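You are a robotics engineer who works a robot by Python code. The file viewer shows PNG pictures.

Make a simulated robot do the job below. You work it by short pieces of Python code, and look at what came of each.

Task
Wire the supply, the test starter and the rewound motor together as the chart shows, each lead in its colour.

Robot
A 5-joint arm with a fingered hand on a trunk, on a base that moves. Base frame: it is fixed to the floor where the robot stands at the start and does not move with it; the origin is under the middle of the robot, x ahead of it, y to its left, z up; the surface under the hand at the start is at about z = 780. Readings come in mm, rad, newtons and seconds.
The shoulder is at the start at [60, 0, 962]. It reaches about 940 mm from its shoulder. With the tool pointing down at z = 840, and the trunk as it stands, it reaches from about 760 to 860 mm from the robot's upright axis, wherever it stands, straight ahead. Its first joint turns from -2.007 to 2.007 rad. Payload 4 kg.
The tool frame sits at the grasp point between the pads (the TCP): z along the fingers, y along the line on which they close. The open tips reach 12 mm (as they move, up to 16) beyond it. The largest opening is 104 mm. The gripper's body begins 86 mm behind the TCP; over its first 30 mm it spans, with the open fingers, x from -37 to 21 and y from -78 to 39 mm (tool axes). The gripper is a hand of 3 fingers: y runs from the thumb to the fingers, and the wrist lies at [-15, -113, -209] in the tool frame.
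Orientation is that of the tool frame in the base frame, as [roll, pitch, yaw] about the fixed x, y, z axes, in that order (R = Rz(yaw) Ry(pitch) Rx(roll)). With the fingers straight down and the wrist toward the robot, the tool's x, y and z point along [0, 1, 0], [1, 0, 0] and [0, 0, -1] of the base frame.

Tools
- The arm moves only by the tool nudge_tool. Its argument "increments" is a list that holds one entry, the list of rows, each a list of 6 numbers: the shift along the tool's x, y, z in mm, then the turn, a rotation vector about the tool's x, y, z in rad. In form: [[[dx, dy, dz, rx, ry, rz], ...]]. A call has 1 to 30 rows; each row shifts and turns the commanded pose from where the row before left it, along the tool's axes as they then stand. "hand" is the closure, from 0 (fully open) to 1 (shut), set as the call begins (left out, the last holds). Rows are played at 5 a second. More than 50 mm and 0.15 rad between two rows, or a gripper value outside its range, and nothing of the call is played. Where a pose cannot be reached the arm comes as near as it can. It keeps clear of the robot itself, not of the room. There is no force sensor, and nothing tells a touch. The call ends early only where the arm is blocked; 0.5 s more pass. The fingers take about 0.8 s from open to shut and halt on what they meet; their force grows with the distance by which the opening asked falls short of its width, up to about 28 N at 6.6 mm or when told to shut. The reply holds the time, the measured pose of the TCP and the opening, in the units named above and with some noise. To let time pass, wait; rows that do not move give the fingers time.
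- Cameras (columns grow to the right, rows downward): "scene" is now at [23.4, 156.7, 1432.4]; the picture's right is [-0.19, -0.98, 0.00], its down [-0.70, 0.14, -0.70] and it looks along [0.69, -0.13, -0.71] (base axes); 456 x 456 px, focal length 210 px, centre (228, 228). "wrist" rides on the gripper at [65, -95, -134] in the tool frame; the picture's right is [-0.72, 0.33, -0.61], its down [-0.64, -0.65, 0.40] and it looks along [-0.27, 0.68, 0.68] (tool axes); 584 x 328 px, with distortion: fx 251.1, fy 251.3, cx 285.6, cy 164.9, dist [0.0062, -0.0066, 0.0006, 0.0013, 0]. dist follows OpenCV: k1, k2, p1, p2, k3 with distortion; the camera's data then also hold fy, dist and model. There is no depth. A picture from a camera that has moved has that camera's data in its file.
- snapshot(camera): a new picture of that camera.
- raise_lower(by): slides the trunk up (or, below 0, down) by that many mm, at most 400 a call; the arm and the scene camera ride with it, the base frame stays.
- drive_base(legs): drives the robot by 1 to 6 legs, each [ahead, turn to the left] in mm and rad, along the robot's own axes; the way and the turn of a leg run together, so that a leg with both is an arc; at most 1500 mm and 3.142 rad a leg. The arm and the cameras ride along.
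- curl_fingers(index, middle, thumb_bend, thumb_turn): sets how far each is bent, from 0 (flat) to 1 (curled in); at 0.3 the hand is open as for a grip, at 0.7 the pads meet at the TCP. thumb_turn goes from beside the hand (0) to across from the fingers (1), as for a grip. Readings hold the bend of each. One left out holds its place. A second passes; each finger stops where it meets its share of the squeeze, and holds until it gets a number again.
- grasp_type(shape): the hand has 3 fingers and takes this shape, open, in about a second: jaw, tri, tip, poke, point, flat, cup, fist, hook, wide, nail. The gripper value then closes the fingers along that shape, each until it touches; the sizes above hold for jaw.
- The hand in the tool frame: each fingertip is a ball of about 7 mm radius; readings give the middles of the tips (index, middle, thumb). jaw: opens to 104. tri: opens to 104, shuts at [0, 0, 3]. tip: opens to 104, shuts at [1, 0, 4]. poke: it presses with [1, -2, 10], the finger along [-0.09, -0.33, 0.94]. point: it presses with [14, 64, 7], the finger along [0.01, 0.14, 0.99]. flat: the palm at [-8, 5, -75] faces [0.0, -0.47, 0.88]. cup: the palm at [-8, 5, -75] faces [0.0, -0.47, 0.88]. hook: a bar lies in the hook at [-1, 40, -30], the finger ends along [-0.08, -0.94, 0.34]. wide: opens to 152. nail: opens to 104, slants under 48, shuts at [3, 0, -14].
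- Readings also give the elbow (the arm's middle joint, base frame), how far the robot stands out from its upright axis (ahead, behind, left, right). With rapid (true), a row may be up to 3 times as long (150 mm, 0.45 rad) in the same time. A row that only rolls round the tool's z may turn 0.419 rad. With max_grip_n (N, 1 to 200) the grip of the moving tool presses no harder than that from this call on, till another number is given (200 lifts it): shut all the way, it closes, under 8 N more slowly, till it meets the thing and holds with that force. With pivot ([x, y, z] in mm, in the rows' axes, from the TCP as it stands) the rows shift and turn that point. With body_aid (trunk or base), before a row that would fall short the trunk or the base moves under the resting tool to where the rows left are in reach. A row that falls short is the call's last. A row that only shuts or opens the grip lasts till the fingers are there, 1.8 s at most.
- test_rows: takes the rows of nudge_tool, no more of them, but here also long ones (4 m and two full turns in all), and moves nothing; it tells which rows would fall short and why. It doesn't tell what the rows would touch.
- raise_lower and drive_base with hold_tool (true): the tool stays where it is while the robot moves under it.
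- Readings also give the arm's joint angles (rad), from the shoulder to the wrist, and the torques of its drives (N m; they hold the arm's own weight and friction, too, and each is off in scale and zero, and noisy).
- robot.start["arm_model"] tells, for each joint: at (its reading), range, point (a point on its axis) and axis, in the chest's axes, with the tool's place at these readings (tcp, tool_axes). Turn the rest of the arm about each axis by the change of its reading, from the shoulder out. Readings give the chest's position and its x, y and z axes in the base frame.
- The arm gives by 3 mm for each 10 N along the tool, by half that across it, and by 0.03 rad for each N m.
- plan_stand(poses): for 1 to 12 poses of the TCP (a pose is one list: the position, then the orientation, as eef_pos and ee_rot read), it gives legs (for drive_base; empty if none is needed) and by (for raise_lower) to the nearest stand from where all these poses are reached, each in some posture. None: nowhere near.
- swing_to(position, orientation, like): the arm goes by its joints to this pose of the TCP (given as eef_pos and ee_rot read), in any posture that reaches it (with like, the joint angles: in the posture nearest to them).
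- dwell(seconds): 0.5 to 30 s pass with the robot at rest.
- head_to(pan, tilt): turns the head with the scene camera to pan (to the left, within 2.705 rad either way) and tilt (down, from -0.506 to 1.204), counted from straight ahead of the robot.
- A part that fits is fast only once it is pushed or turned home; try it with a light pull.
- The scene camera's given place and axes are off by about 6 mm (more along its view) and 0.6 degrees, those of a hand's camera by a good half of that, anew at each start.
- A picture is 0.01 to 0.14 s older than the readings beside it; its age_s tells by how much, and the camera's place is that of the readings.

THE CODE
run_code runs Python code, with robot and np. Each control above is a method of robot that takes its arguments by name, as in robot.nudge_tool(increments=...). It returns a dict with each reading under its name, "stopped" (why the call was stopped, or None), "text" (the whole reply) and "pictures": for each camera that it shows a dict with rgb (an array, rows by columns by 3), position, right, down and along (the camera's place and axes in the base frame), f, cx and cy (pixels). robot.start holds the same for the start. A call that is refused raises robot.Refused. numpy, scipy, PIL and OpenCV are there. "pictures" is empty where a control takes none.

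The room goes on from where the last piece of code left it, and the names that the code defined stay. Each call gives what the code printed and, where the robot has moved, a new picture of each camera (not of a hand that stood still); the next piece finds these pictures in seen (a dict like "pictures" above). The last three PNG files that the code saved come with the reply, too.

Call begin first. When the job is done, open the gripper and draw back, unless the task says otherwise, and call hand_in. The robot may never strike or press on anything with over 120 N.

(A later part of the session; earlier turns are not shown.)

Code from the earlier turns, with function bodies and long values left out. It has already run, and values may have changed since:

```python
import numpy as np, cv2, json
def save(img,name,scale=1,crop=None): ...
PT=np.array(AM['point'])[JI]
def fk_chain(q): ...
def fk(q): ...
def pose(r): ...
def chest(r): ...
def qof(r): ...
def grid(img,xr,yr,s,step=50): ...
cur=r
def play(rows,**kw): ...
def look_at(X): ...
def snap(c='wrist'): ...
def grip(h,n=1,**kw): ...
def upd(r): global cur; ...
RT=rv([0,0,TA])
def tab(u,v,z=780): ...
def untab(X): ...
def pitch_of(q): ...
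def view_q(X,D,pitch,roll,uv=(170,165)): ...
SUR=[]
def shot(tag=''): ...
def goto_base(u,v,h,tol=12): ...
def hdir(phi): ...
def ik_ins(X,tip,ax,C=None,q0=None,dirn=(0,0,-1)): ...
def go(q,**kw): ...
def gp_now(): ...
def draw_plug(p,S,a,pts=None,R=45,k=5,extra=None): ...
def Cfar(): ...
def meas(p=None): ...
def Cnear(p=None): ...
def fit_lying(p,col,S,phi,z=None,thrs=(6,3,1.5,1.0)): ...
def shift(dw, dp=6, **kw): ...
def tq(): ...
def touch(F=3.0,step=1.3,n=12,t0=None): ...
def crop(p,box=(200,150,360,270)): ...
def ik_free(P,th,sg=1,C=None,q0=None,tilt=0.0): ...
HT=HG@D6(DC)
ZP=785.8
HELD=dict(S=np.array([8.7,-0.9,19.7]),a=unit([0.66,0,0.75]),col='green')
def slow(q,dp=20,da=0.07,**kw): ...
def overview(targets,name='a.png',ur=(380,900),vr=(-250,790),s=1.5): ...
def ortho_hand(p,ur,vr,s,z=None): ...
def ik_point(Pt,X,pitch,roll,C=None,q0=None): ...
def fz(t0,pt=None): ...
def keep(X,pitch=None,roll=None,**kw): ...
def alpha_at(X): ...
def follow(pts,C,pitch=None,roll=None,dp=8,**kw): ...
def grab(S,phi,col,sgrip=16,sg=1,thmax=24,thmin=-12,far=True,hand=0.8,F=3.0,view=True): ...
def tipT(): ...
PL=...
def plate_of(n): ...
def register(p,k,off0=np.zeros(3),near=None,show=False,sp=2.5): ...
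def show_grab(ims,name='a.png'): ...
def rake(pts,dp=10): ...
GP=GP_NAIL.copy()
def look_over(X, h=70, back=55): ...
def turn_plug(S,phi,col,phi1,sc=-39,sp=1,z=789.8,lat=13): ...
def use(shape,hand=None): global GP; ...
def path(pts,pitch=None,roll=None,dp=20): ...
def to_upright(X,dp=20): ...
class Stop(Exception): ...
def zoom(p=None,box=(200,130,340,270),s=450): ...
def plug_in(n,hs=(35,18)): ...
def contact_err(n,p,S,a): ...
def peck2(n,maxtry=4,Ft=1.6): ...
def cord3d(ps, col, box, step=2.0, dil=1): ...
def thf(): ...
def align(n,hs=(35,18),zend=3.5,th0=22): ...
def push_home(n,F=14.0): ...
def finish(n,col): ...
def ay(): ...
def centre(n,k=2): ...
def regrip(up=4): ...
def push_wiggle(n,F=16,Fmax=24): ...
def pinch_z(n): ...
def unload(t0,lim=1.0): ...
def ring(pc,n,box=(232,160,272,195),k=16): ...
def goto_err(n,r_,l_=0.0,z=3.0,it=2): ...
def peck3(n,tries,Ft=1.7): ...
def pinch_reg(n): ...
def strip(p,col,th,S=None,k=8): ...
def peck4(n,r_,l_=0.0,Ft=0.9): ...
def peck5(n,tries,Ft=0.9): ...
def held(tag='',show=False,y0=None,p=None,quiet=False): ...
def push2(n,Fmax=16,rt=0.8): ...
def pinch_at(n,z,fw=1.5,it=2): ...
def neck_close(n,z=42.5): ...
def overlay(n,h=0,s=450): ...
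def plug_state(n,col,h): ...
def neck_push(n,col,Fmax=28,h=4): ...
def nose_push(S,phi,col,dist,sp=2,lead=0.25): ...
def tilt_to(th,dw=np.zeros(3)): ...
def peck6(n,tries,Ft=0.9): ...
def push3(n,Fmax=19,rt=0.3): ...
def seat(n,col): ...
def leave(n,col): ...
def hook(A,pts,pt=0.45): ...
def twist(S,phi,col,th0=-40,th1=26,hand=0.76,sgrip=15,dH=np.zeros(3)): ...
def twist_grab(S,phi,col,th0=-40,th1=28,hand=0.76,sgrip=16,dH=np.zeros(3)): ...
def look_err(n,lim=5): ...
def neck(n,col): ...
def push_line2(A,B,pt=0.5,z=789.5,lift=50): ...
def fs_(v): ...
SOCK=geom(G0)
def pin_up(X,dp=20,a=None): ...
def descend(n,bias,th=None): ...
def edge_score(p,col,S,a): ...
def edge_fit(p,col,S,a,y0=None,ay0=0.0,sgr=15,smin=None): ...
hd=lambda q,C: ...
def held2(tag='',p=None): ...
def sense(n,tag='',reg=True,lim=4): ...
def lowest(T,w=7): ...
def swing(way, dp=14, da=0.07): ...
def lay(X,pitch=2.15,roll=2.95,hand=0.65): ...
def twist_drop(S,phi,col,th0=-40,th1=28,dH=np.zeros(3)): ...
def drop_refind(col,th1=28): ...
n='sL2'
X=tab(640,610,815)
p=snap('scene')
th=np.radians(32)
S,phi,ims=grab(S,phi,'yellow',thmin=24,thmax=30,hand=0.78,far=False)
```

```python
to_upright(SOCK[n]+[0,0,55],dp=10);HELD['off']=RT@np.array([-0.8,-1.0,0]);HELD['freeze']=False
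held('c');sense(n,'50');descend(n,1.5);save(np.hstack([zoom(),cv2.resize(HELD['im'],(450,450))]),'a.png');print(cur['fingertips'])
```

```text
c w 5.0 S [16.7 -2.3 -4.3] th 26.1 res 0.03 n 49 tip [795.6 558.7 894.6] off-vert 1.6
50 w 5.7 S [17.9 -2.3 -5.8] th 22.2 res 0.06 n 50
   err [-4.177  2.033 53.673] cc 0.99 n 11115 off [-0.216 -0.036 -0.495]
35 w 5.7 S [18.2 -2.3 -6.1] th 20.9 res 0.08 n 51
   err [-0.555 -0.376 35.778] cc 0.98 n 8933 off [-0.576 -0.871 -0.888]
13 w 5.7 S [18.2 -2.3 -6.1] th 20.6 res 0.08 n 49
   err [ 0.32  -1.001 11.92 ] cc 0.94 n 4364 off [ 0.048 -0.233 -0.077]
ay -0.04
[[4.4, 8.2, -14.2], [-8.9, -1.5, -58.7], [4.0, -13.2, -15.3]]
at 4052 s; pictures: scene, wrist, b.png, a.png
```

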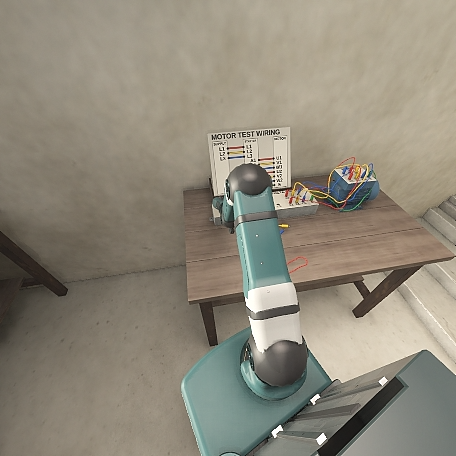

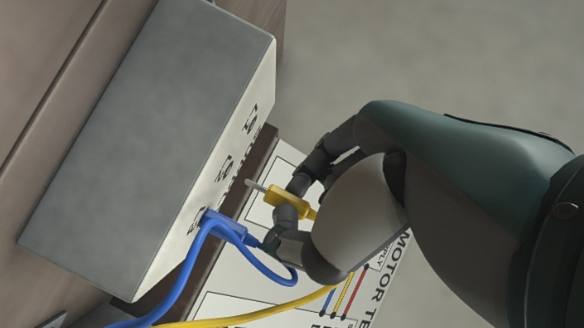

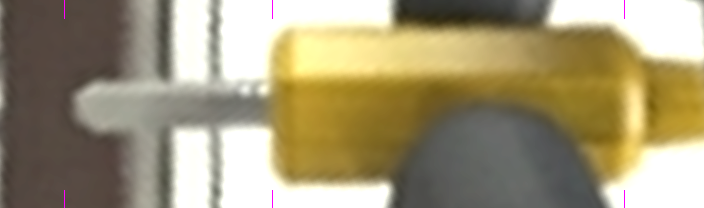

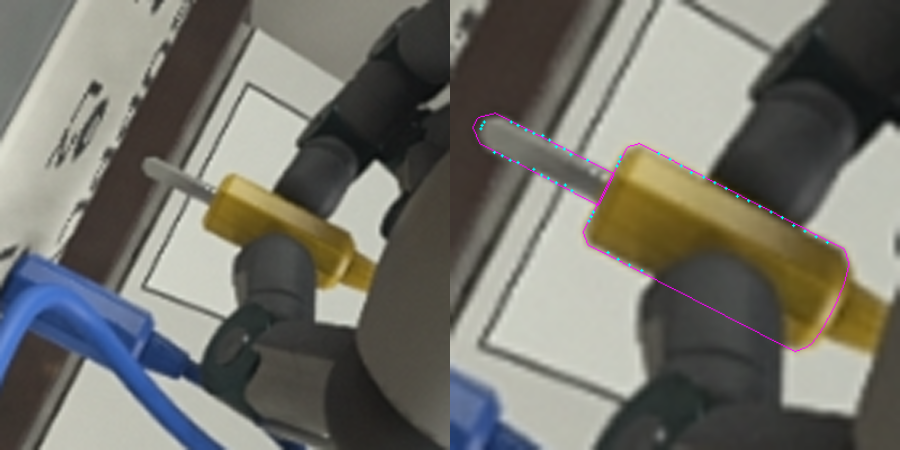

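```python
st,ims=peck6(n,[0.8,-1.0,2.6]);print(st);save(np.hstack(ims),'a.png');print(cur['fingertips'])
```

```text
0.8 in pre 0.7 -0.4 1.2 | -0.7/-0.2 -2.5/0.1 -3.0/-0.0 -3.0/0.1 -4.2/0.2 -4.2/1.4 -5.4/2.3 | kin 2.0 1.1 img -0.2 0.2 z -5.2 dS [-0.2 -0.  -0.3] 5.5 ay -0.13 th 22
in
[[5.2, 8.9, -12.7], [-8.9, -1.5, -58.7], [3.3, -13.8, -15.6]]
at 4062 s; pictures: scene, wrist, a.png
```

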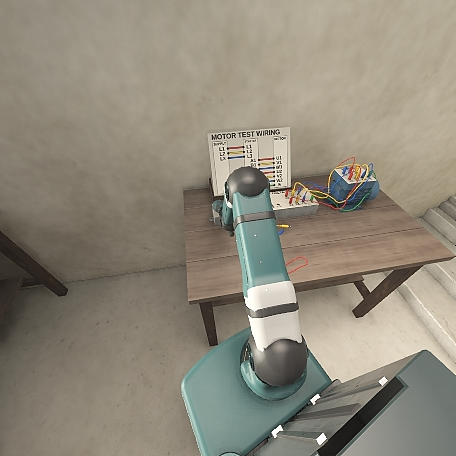

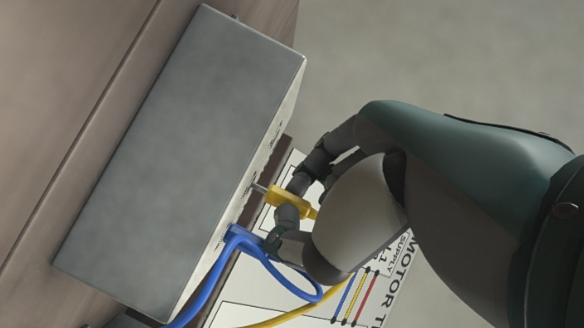

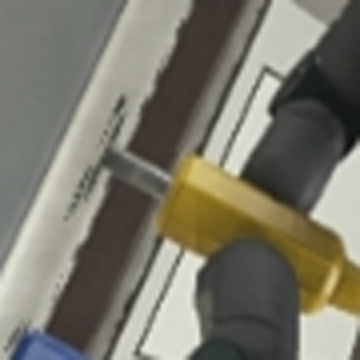

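```python
r_=seat(n,'yellow');print(r_)
```

```text
push -6.7/2.8 -7.2/3.1 -8.7/2.4 -10.6/3.5 -11.1/4.0 -11.5/5.4 -12.6/7.3 -12.5/8.5 -12.7/9.4 -14.0/10.5 -17.0/8.7 -17.0/8.6 -18.8/9.4 -18.9/12.3 -18.4/13.7 ray 0.9 lat 0.6 snap True
back -18.4/12.2 -18.9/9.0 -17.2/5.8 -17.4/1.3 -17.3/0.8 -17.1/-0.5 -16.5/-2.4
  pinch [-1.2  2.5 19.3]
  pinch [ 1.4 -2.7 42. ]
top 30.0 lat 0.0
(True, np.float64(30.0))
at 4078 s; pictures: scene, wrist, a.png
```

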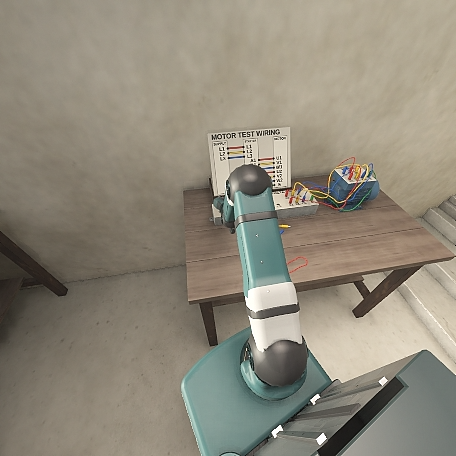

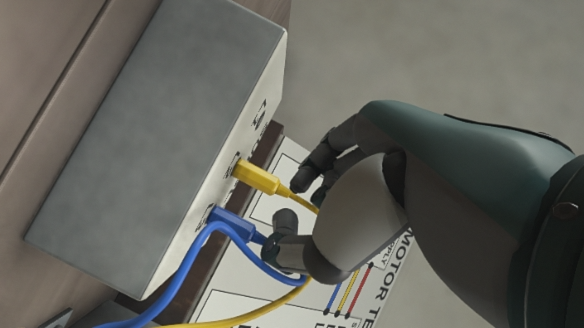

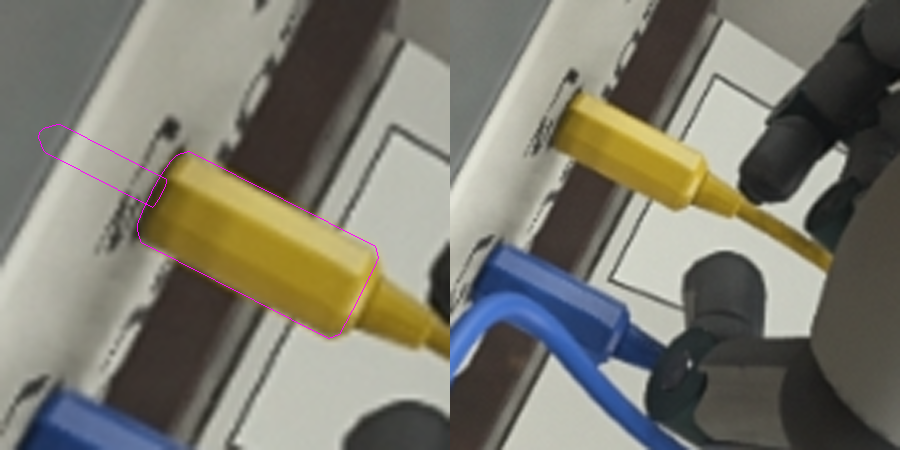

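```python
leave(n,'yellow');HELD['freeze']=False
shift(RT@np.array([-40,20,70]),dp=20)
keep(tab(620,480,1030))
acc=overview([(tab(640,400,780),330,1.3,-1.2)],name='a.png',ur=(480,820),vr=(190,620),s=2.6);p1=SUR[-1]
save(p1['rgb'],'b.png',scale=1.7)
```

```text
at 4086 s; pictures: scene, wrist, a.png, b.png
```

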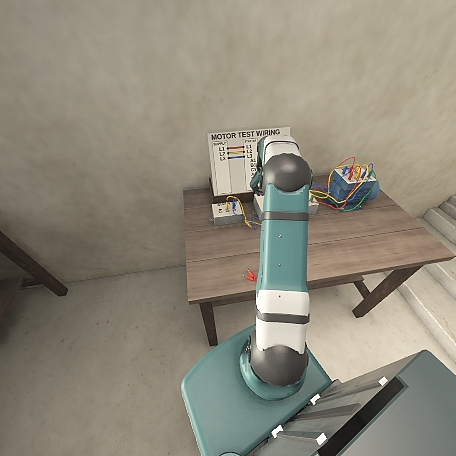

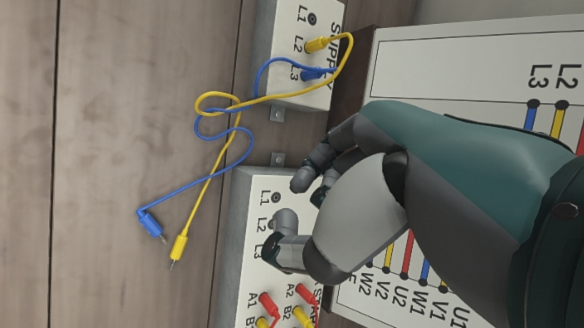

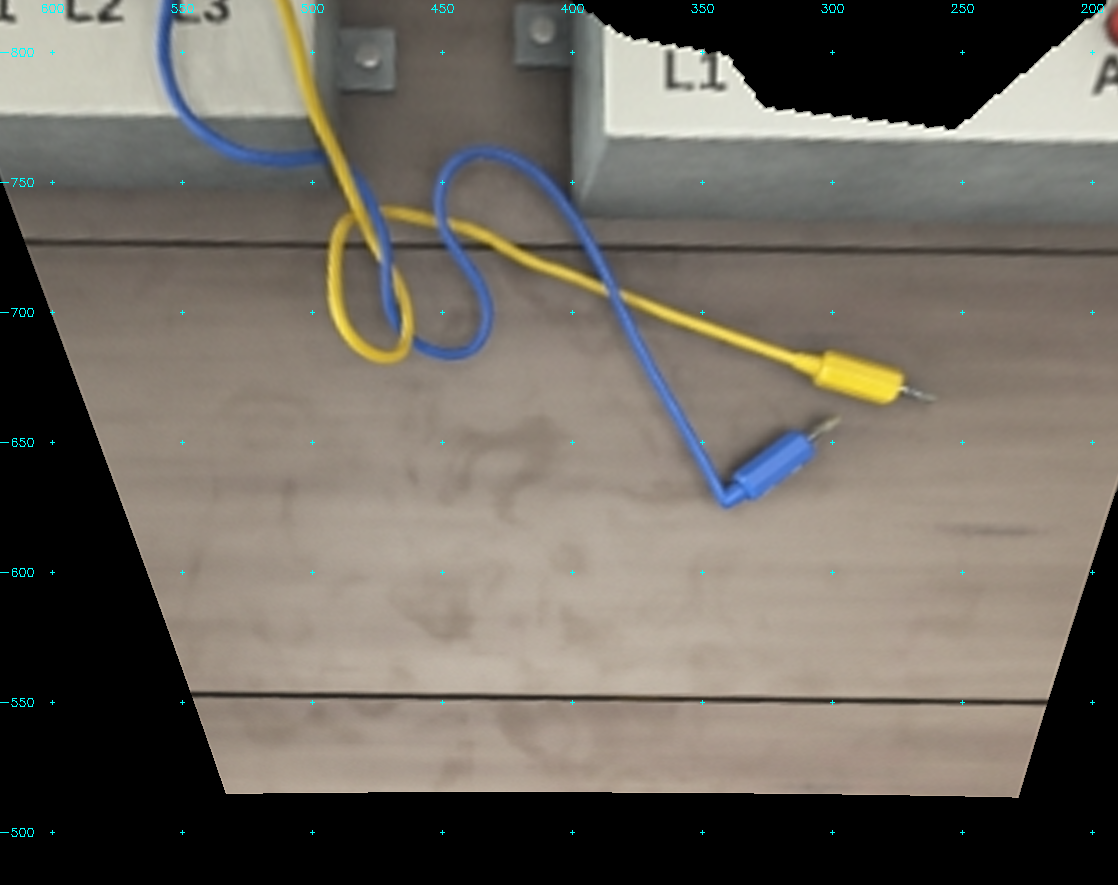

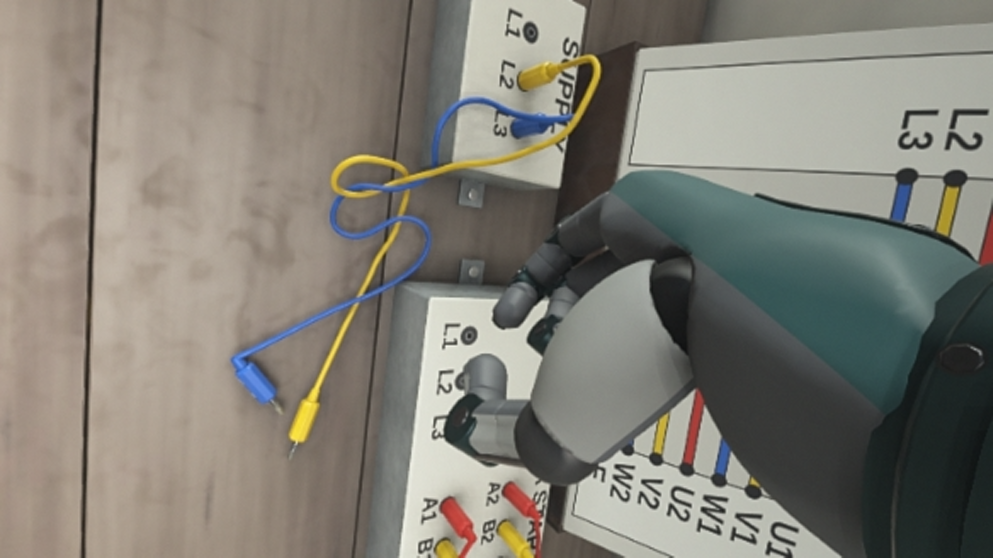

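```python
keep(tab(630,340,960));use('poke')
S=tab(649,311,ZP);phi=np.radians(-53)
look_over(S-hdir(phi)*15,h=80);S,phi,im=fit_lying(shot(),'blue',S,phi,z=ZP)
S,phi,im=turn_plug(S,phi,'blue',np.radians(-115));save(im,'a.png');print(untab(S),np.degrees(phi))
```

```text
fit blue [647.964 312.911 785.8  ] phi -53.3 n 124 rms 0.20
plug blue [616.337 317.952 785.8  ] phi -125.7 len 35.2 wid 13.9
fit blue [606.998 305.259 785.8  ] phi -126.1 n 114 rms 0.22
[606.998 305.259 785.8  ] -126.11362218699867
at 4100 s; pictures: scene, wrist, a.png
```

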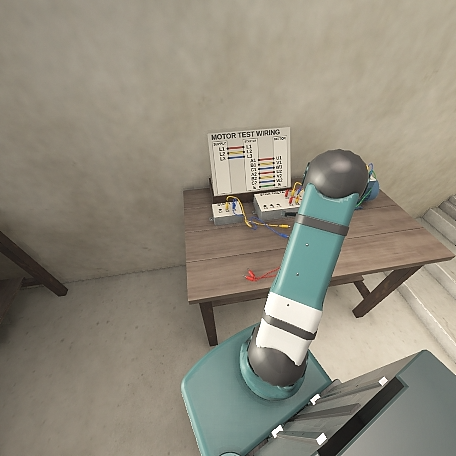

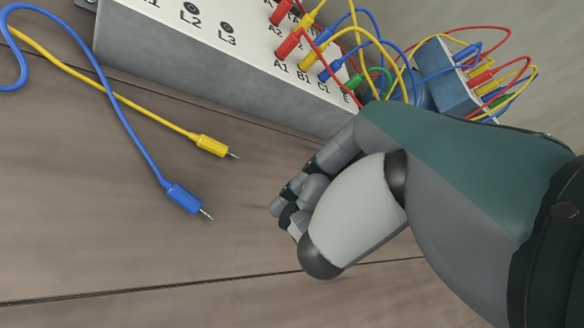

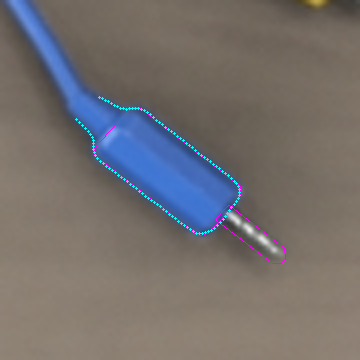

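```python
keep(tab(540,380,1030));use('nail',0.78)
goto_base(52,345,0.3)
def ik_rev(P,phi,thmin=22,thmax=30,C=None):
    C=Cfar() if C is None else C;best=None
    for th in np.arange(thmin,thmax+0.1,1.0):
        q0=ik_point(GP,P,2.27,-2.6,C)[0];q=ik_free(P,np.radians(th),1,C=C,q0=q0);T=C@fk(q)
        sk=np.degrees(np.arcsin(T[:3,1]@hdir(phi)));err=np.linalg.norm((T@np.r_[GP,1])[:3]-P)+abs(T[2,1])*100
        if best is None or abs(sk)+err<best[0]: best=(abs(sk)+err,q,dict(th=th,skew=round(sk,1),err=round(err,1),dot=round(T[:3,0]@hdir(phi),2)))
    return best[1],best[2]
P=S-hdir(phi)*16
for dP in ([0,0,0],np.array([0,0,42])-hdir(phi)*35,[0,0,110]):
    q,info=ik_rev(P+dP,phi);T=Cfar()@fk(q);print(q.round(2),info,'cam',untab((T@np.r_[HT[:3,3],1])[:3]).round(),'wrist',untab((T@[-15,-113,-209,1])[:3]).round(),'J4',untab((Cfar()@fk_chain(q)[3]@np.r_[PT[3],1])[:3]).round() if len(fk_chain(q))>3 else '')
```

```text
base [ 59.918 344.549] 17.532508531003195
[ 0.34  1.34  0.79  1.82 -2.38] {'th': np.float64(30.0), 'skew': np.float64(0.7), 'err': np.float64(0.0), 'dot': np.float64(0.87)} cam [700. 265. 920.] wrist [773. 345. 946.] J4 [774. 345. 946.]
[ 0.28  1.35  0.64  1.96 -2.38] {'th': np.float64(30.0), 'skew': np.float64(3.9), 'err': np.float64(0.0), 'dot': np.float64(0.86)} cam [723. 298. 962.] wrist [792. 382. 988.] J4 [793. 382. 988.]
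[ 0.34  1.13  0.88  1.94 -2.38] {'th': np.float64(30.0), 'skew': np.float64(0.7), 'err': np.float64(0.0), 'dot': np.float64(0.87)} cam [ 700.  265. 1030.] wrist [ 773.  345. 1056.] J4 [ 774.  345. 1056.]
at 4114 s; pictures: scene, wrist
```

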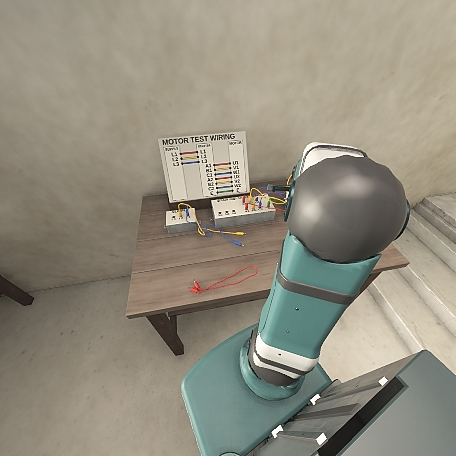

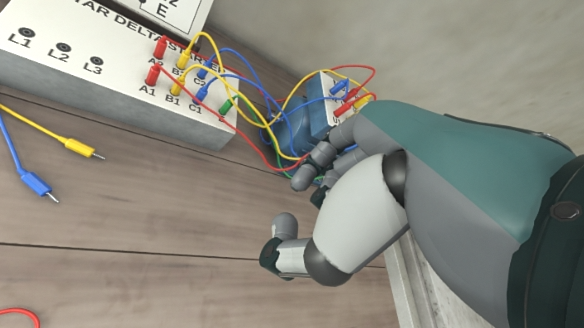

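```python
def grab_rev(S,phi,col,thmin=24,thmax=29,hand=0.78,F=3.0,sgrip=16):
    P=S-hdir(phi)*sgrip;q,info=ik_rev(P+[0,0,110],phi,thmin,thmax)
    X=(meas()@np.r_[GP,1])[:3];Ph=P+[0,0,150]-hdir(alpha_at(P))*20
    swing([(np.r_[Ph[:2],max(X[2],Ph[2])],1.1,0.0),(Ph,1.57,-1.2),(Ph,1.8,q[4]),(P+[0,0,110],pitch_of(q),q[4])],dp=25,da=0.11)
    slow(ik_rev(P+[0,0,42]-hdir(phi)*22,phi,thmin,thmax)[0]);upd(robot.dwell(seconds=0.5))
    p=shot('pick');S,phi,im=fit_lying(p,col,S,phi,z=ZP);P=S-hdir(phi)*sgrip;save(p['rgb'],'c.png')
    slow(ik_rev(P+[0,0,28],phi,thmin,thmax,Cnear())[0]);upd(robot.dwell(seconds=0.5));t0=tq()
    q,info=ik_rev(np.r_[P[:2],793],phi,thmin,thmax,Cnear());print(info);slow(q,dp=12)
    if fz(t0)<F: touch(F,t0=t0,n=8)
    else: print('early touch',fz(t0),gp_now()[2])
    ims=[crop(shot(),(225,145,345,265))]
    grip(1.0,8,max_grip_n=5);w5=cur['width'];shift([0,0,6],dp=6)
    T=pose(cur);HELD.update(col=col,S=(np.linalg.inv(T)@np.r_[S+[0,0,5],1])[:3],a=T[:3,:3].T@hdir(phi))
    for Fg in [12,200]: grip(1.0,3,max_grip_n=Fg)
    shift([0,0,12],dp=6);print('w',w5,cur['width'],cur['fingertips'])
    ims.append(crop(shot(),(225,145,345,265)))
    return S,phi,ims
```

```text
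at 4114 s; pictures: none, as the robot has not moved
```

```python
S,phi,ims=grab_rev(S,phi,'blue');show_grab(ims);print(ay(),thf())
```

```text
fit blue [607.865 307.274 785.8  ] phi -125.3 n 101 rms 0.25
{'th': np.float64(29.0), 'skew': np.float64(1.1), 'err': np.float64(0.0), 'dot': np.float64(0.87)}
touch z 788.9 F 3.9
w 8.4 7.2 [[3.6, 9.0, -14.1], [-8.5, -2.3, -58.0], [3.8, -13.4, -14.6]]
got w 7.2 S [16.3 -2.3 -3.1] th 35.3 res 0.13 n 49 tip [598.5 292.2 800.4] off-vert 83.9
-0.0056037066243051666 35.280495509124506
at 4136 s; pictures: scene, wrist, c.png, a.png
```

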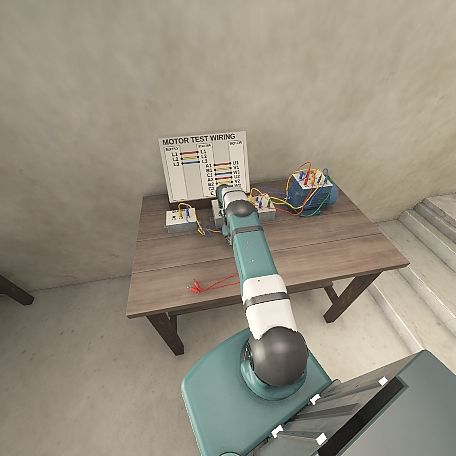

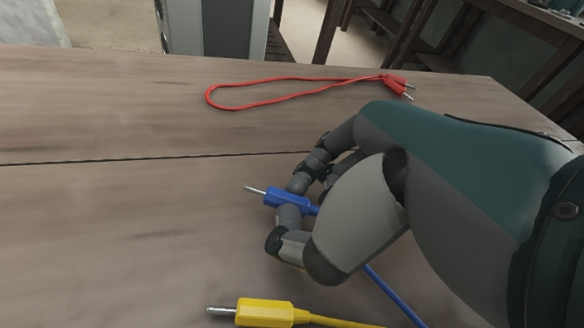

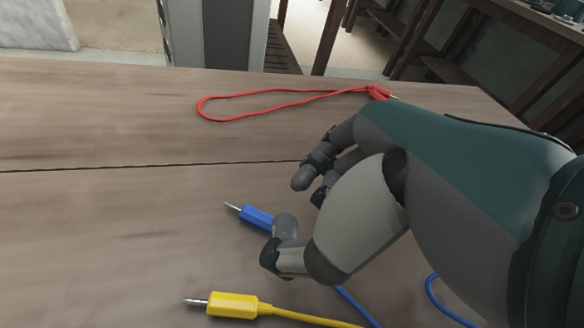

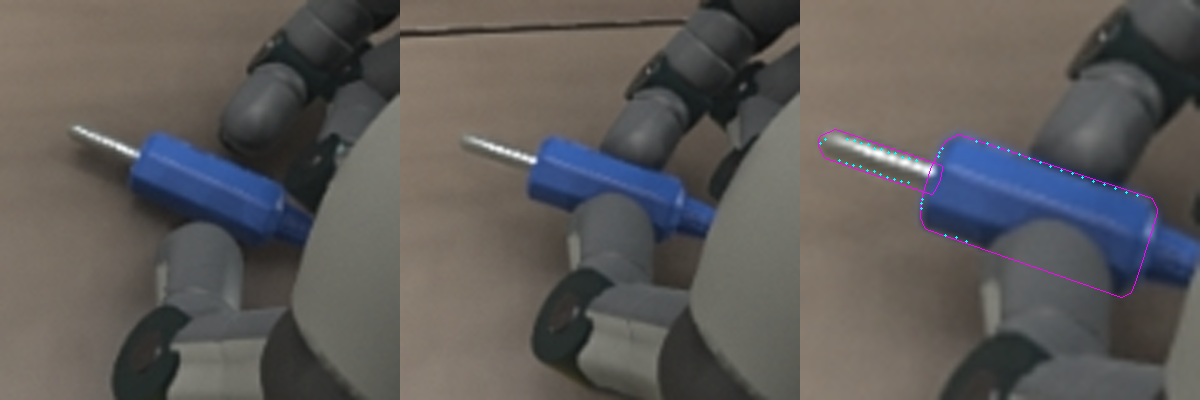

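```python
n='L3'
qi,e=ik_ins(SOCK[n]+RT@np.array([-110,0,80]),tipT(),HELD['a'],C=Cfar());Xi=(Cfar()@fk(qi)@np.r_[GP,1])[:3];print(qi,pitch_of(qi),untab(Xi))
q=qof(cur)
swing([(tab(612,320,860),2.2,q[4]),(tab(620,325,900),1.57,-1.8),(tab(640,315,940),0.9,-1.45),(Xi,pitch_of(qi),qi[4])],dp=16,da=0.08)
im=held('a');print(cur['fingertips'],ay());save(im,'b.png')
look_at(tab(700,380,830));p=snap('scene');save(cv2.resize(p['rgb'][140:320,140:320],(810,810),interpolation=cv2.INTER_CUBIC),'a.png')
```

```text
[ 0.381  0.313  2.263 -0.525 -1.168] 0.47942983664843064 [659.001 305.74  965.276]
a w 6.7 S [17.3 -2.3 -4. ] th 31.5 res 0.10 n 49 tip [656.3 304.3 931.4] off-vert 3.7
[[3.6, 9.0, -14.1], [-8.5, -2.3, -58.0], [3.8, -13.4, -14.6]] -0.004057488156537459
at 4147 s; pictures: scene, wrist, b.png, a.png
```

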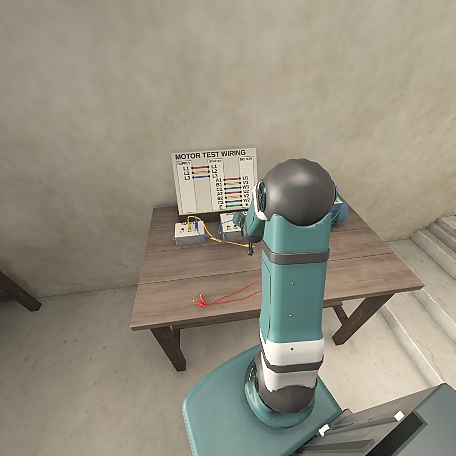

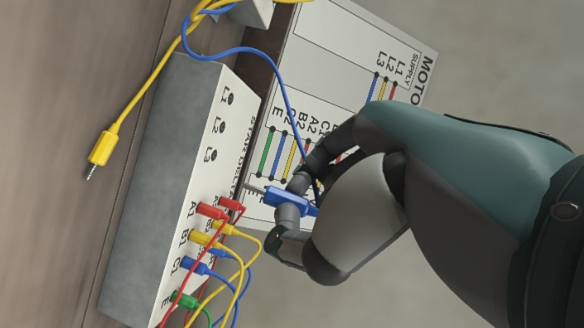

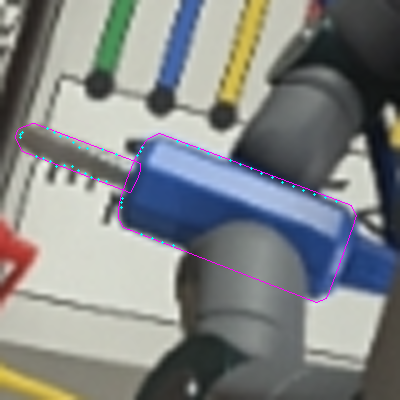

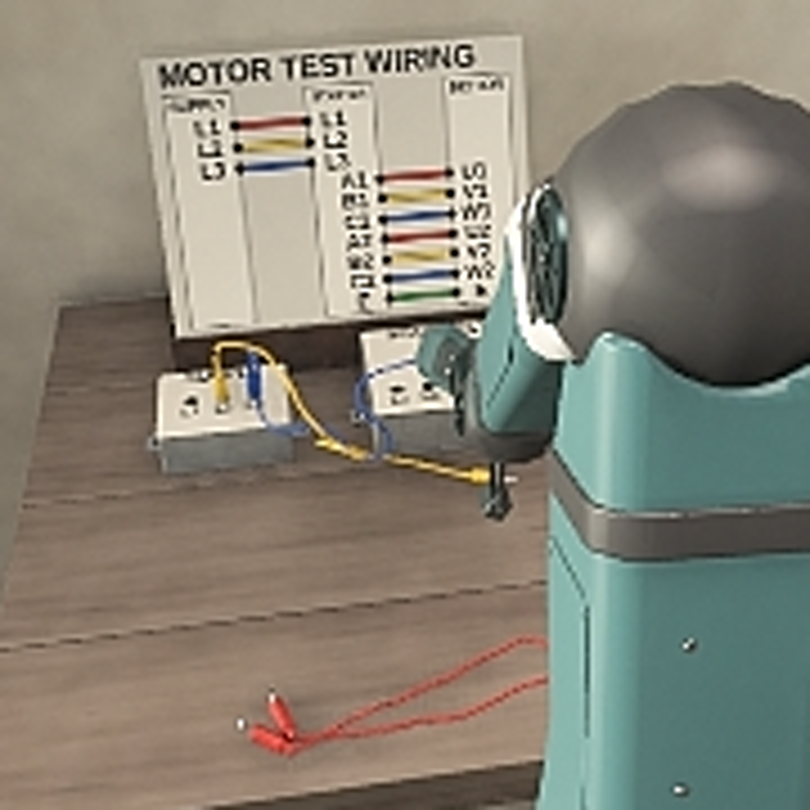

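```python
to_upright(SOCK[n]+[0,0,55],dp=10);HELD['off']=np.zeros(3);HELD['freeze']=False
held2('c');sense(n,'50');descend(n,0.8);save(np.hstack([zoom(),cv2.resize(HELD['im'],(450,450))]),'a.png');print(cur['fingertips'])
```

```text
c w 6.7 S [17.3 -2.3 -4.1] th 31.1 res 0.10 n 50
50 w 6.7 S [17.3 -2.3 -4.1] th 31.3 res 0.07 n 50
   err [-1.646 -0.025 55.164] cc 0.97 n 19271 off [-0.009 -0.37  -0.035]
35 w 6.7 S [17.3 -2.3 -4.1] th 31.1 res 0.06 n 45
   err [-0.069 -0.992 34.723] cc 0.97 n 16138 off [-0.348  0.849  0.354]
13 w 6.7 S [17.4 -2.3 -4.1] th 30.9 res 0.11 n 51
   err [ 1.125  0.161 12.8  ] cc 0.93 n 11650 off [-0.716  0.398  0.72 ]
ay -0.0
[[3.6, 9.0, -14.1], [-8.5, -2.3, -58.0], [3.8, -13.4, -14.6]]
at 4161 s; pictures: scene, wrist, b.png, a.png
```

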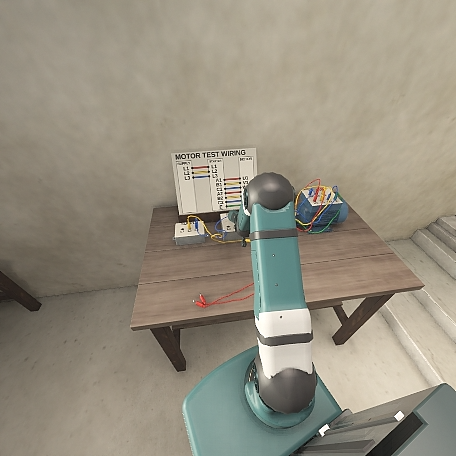

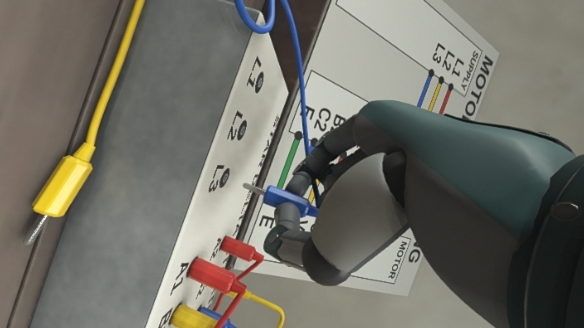

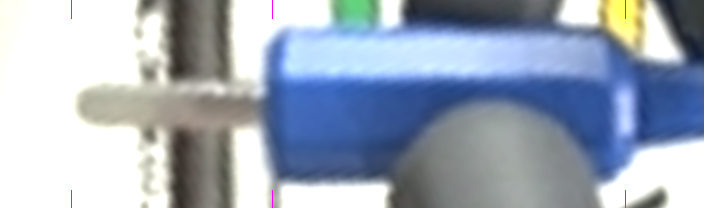

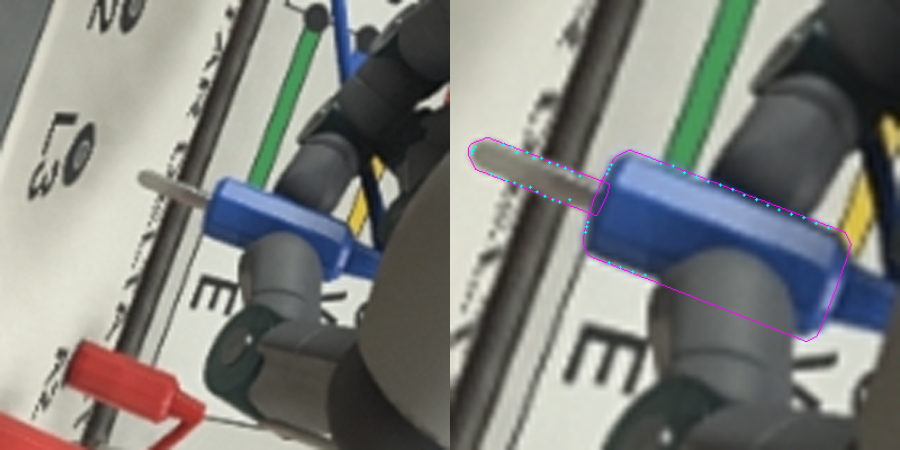

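```python
HELD['freeze']=True
st,ims=peck6(n,[0.5,-1.3,2.3]);print(st);save(np.hstack(ims),'a.png');print(cur['fingertips'])
```

```text
0.5 in pre 0.2 0.1 1.0 | -0.8/-0.0 -3.2/-0.1 -4.0/0.4 -4.0/0.7 -4.0/1.3 -4.7/2.1 -4.7/2.3 | kin 0.5 1.4 img 1.1 0.1 z -5.0 dS [-0.3 -0.   0.4] 6.7 ay -0.00 th 31
in
[[3.6, 9.0, -14.1], [-8.5, -2.3, -58.0], [3.8, -13.4, -14.6]]
at 4170 s; pictures: scene, wrist, a.png
```

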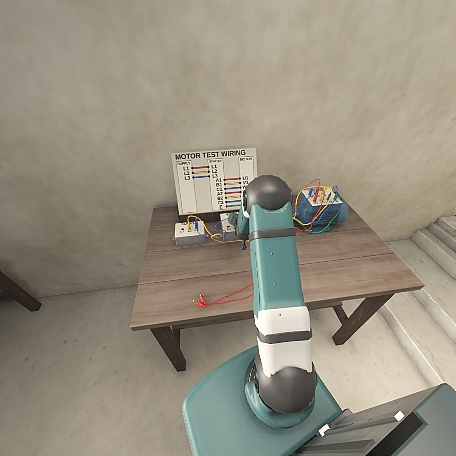

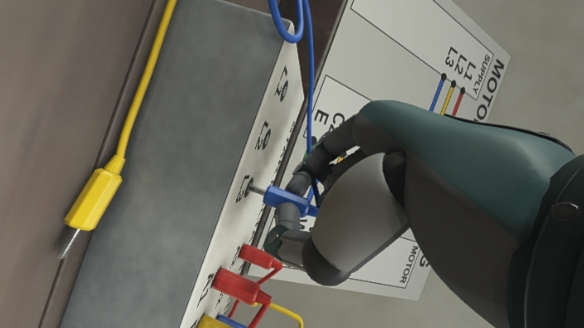

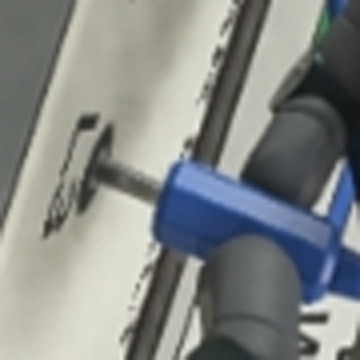

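```python
r_=seat(n,'blue');print(r_)
```

```text
push -4.5/2.9 -6.6/4.8 -9.3/3.7 -9.6/4.0 -10.4/4.9 -10.4/7.7 -10.7/8.9 -11.5/10.7 -11.6/10.6 -11.1/11.9 -11.4/14.0 -13.3/14.3 -13.6/17.4 -15.5/16.9 -19.2/12.7 -19.3/15.1 ray -0.1 lat -0.7 snap True
back -18.8/11.1 -18.7/8.9 -18.3/5.9 -18.0/1.8 -17.7/-0.2 -16.7/-2.5
  pinch [ 0.1 -0.1 17.6]
  pinch [ 1.6 -3.3 41.7]
top 30.25 lat 0.5
(True, np.float64(30.25))
at 4186 s; pictures: scene, wrist, a.png
```

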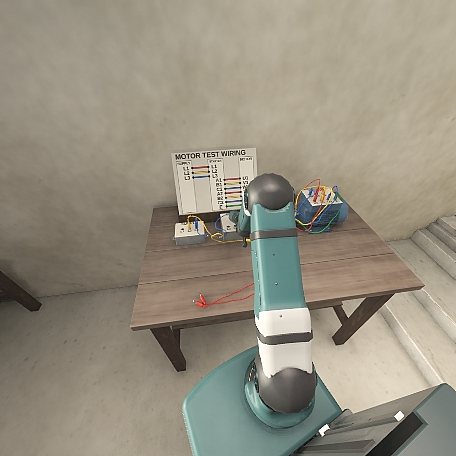

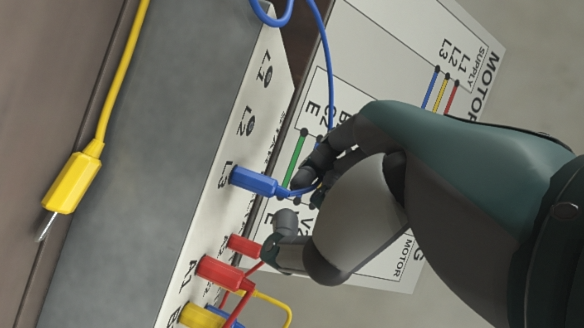

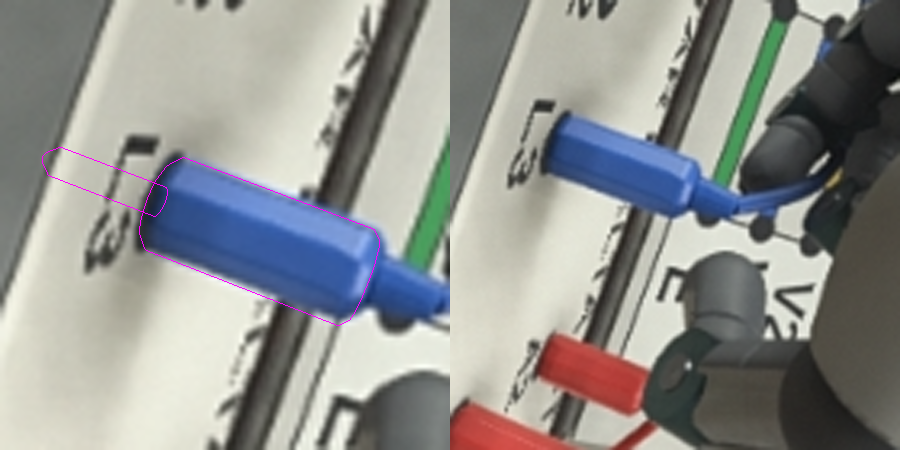

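```python
leave(n,'blue');HELD['freeze']=False;save(SUR[-1]['rgb'],'c.png',scale=1.4)
shift(RT@np.array([-50,0,60]),dp=20)
keep(tab(620,340,1030))
acc=overview([(tab(690,370,780),300,1.3,-1.2)],name='a.png',ur=(540,860),vr=(190,600),s=2.6);p1=SUR[-1]
```

```text
at 4193 s; pictures: scene, wrist, c.png, a.png
```

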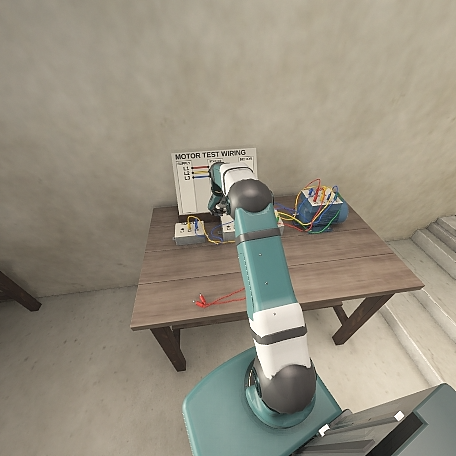

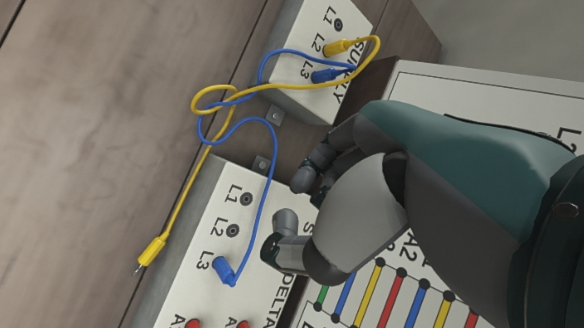

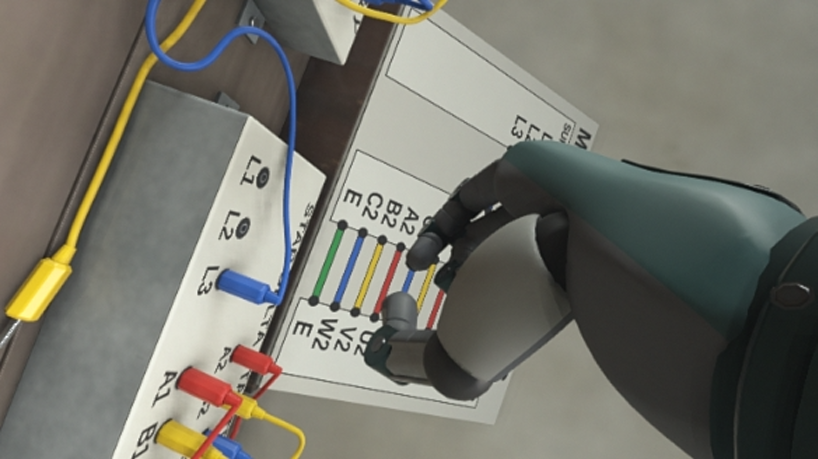

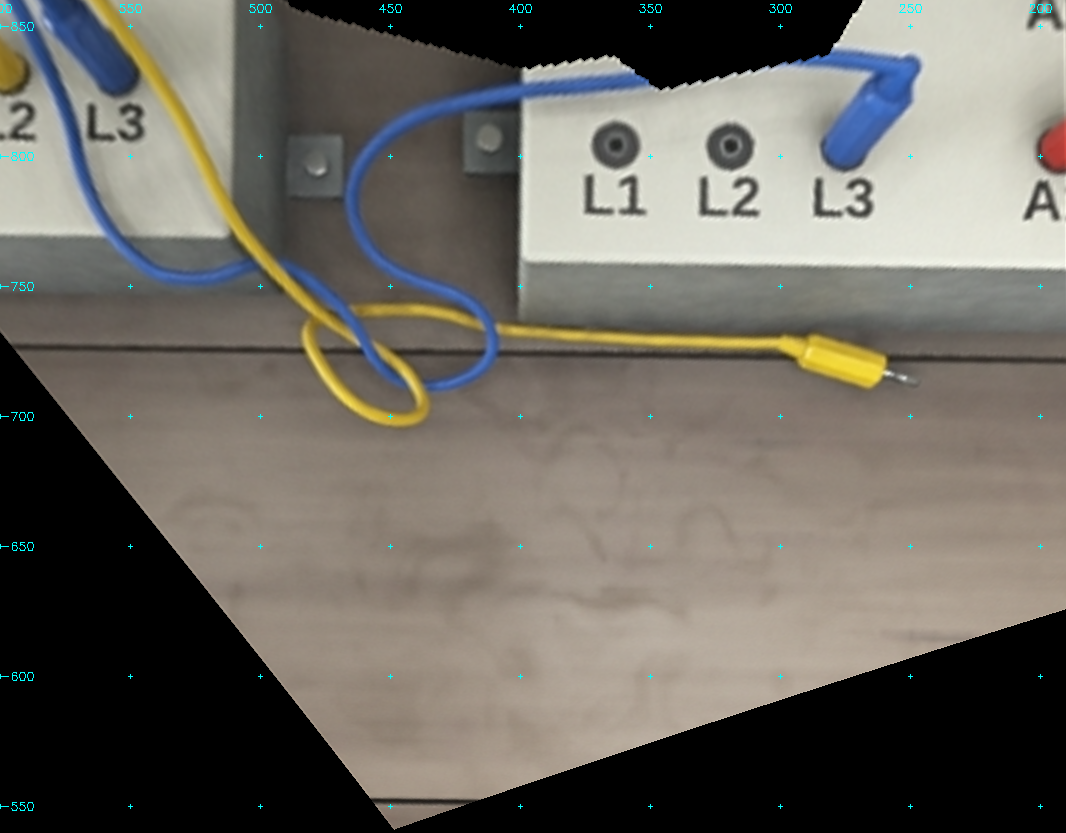

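```python
keep(tab(620,280,980));use('poke')
q,e=view_q(tab(718,275,786),200,1.25,-1.2,(170,150));go(q);p=shot('y')
S,phi,im=fit_lying(p,'yellow',tab(716,261,ZP),np.radians(-107),z=ZP)
ur,vr=(680,760),(220,320);save(np.hstack([cv2.resize(grid(ortho_hand(p,ur,vr,8,z=780),ur,vr,8,10),(800,640)),cv2.resize(im,(640,640))]),'a.png')
C=Cfar()
for pt in (0.45,0.3):
    q,e=ik_point(GP,tab(723.5,251,788),pt,0.0,C);T=C@fk(q);W=lambda x:untab((T@np.r_[x,1])[:3]).round()
    print(pt,e,q.round(2),'pip',W([10,32,-42]),'mcp',W([14,33,-75]),'cam',W([65,-95,-134]),'thumb',W([0,-45,-60]),'wrist',W([-15,-113,-209]))
```

```text
fit yellow [718.014 265.256 785.8  ] phi -107.1 n 129 rms 0.22
0.45 1.8198773652309366e-13 [ 0.52  0.87  1.97 -0.82  0.  ] pip [733. 257. 843.] mcp [720. 264. 873.] cam [593. 344. 866.] thumb [656. 264. 823.] wrist [527. 277. 924.]
0.3 3.3029849622629265e-13 [ 0.52  0.94  2.   -1.06  0.  ] pip [725. 259. 843.] mcp [708. 267. 871.] cam [583. 346. 843.] thumb [652. 265. 813.] wrist [509. 280. 893.]
at 4199 s; pictures: scene, wrist, a.png
```

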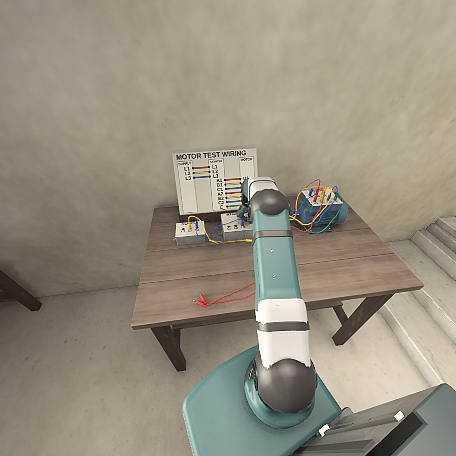

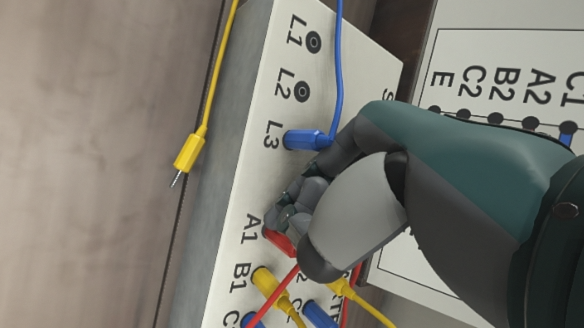

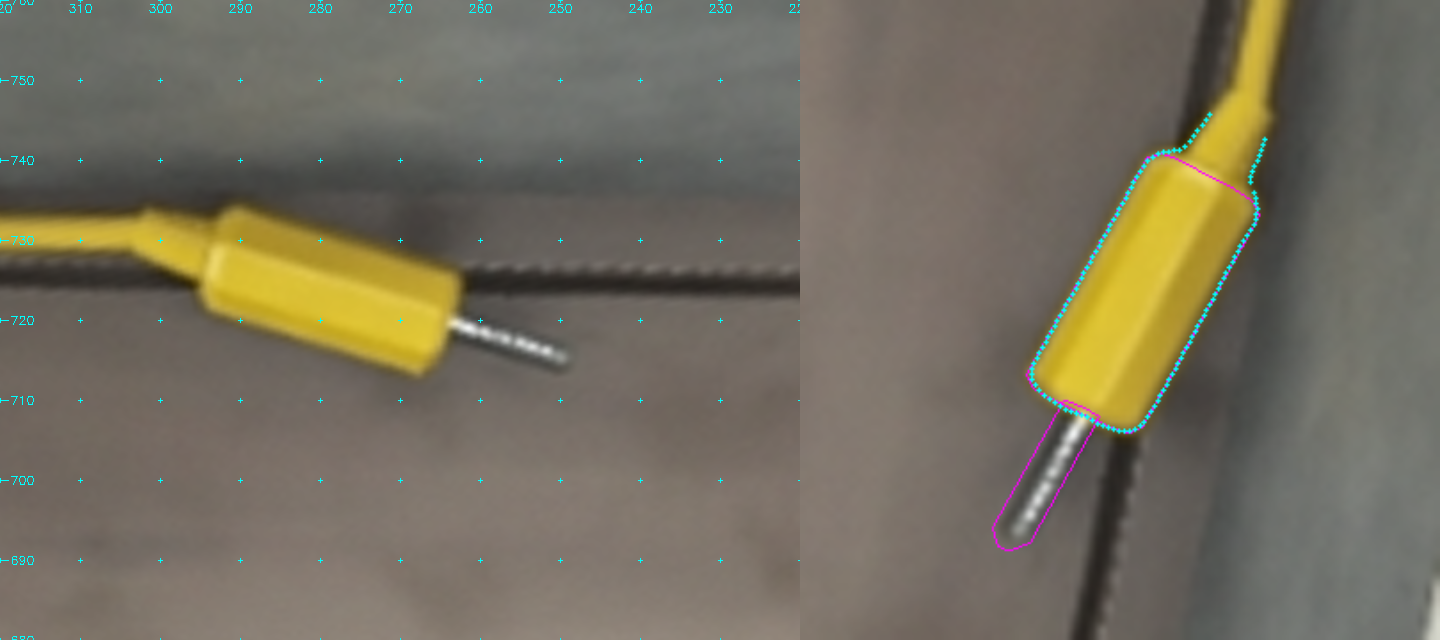

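```python
A=S-hdir(phi)*11+RT@np.array([3.8,0,0]);print(untab(A));d=hdir(alpha_at(A))
path([np.r_[A[:2],900]-d*80],pitch=0.28,roll=0.0);path([np.r_[A[:2],820]-d*12],pitch=0.28,dp=12)
follow([np.r_[A[:2],810]],Cnear(),dp=8);upd(robot.dwell(seconds=0.5));t0=tq();follow([np.r_[A[:2],803]],Cnear(),dp=6);p1=shot();print(untab((meas()@np.r_[GP,1])[:3]),fz(t0))
touch(1.8,step=1.0,t0=t0,n=9);p2=shot()
X=(chest(cur)@fk(qof(cur))@np.r_[GP,1])[:3]
rake([X+RT@np.array([-15,2,0])],dp=4);p3=shot();print(fz(t0))
rake([X+RT@np.array([-35,6,0])],dp=4);p4=shot();print(fz(t0))
save(np.hstack([zoom(p,(200,140,340,280),380) for p in (p1,p2,p3,p4)]),'a.png')
```

```text
[725.05 275.77 785.8 ]
STOPPED: stopped in row 12: the arm was blocked; the commanded pose is now the measured one
STOPPED: stopped in row 5: the arm was blocked; the commanded pose is now the measured one
STOPPED: stopped in row 8: the arm was blocked; the commanded pose is now the measured one
STOPPED: stopped in row 10: the arm was blocked; the commanded pose is now the measured one
[748.827 260.247 857.61 ] 5.437791024871204
touch z 857.8 F 4.9
4.502195140498389
-8.841745194205888
at 4214 s; pictures: scene, wrist, a.png
```

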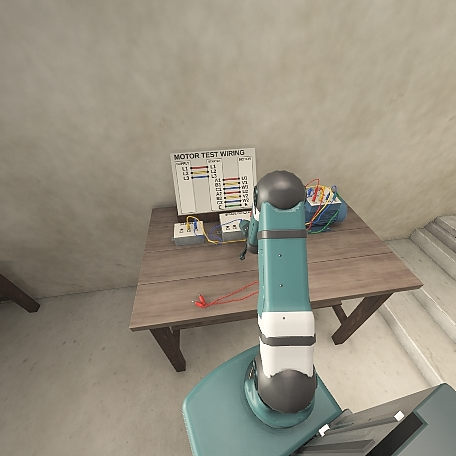

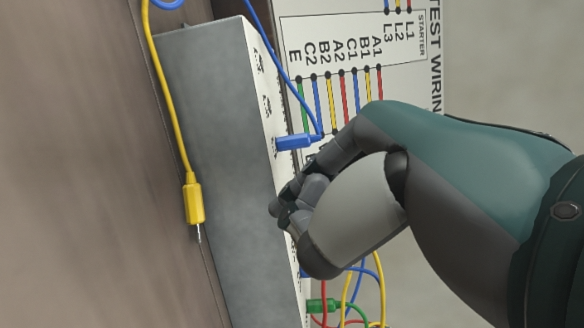

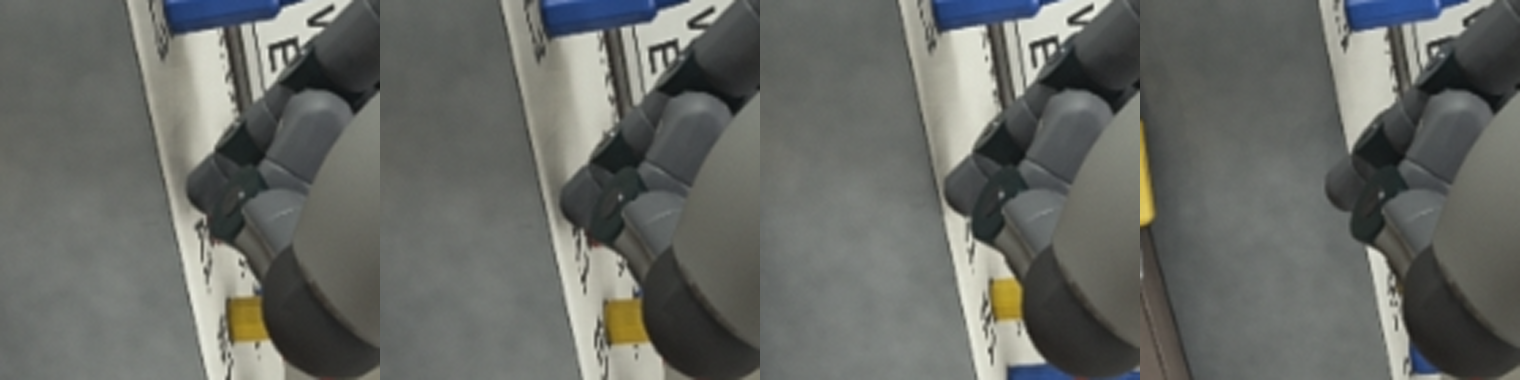

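```python
_play0=play
def play(rows,**kw):
    r=_play0(rows,**kw)
    if r is not None and r.get('stopped'): raise Stop('stopped: '+str(r['stopped']))
    return r
print(untab((meas()@np.r_[GP,1])[:3]))
shift(RT@np.array([-30,0,5]),dp=8);shift(RT@np.array([-20,0,60]),dp=12);upd(robot.dwell(seconds=0.5))
p=shot('insp');g=register(p,'st' if 'st' in PL else plate_of('L3'),near=SOCK['A1'],off0=np.zeros(3));print(g['cc'],untab(g['off']),g['rot'])
save(np.hstack([cv2.resize(draw_plug(g['pc'],SOCK[k],np.array([0,0,-1.]),k=6,R=35),(420,420)) for k in ('L3','A1','B1')]),'a.png');save(p['rgb'],'b.png',scale=1.7)
```

```text
[711.795 268.406 851.944]
0.9284011623759553 [-1.098 -0.814  0.268] [-0.001  0.     0.001]
at 4217 s; pictures: scene, wrist, a.png, b.png
```

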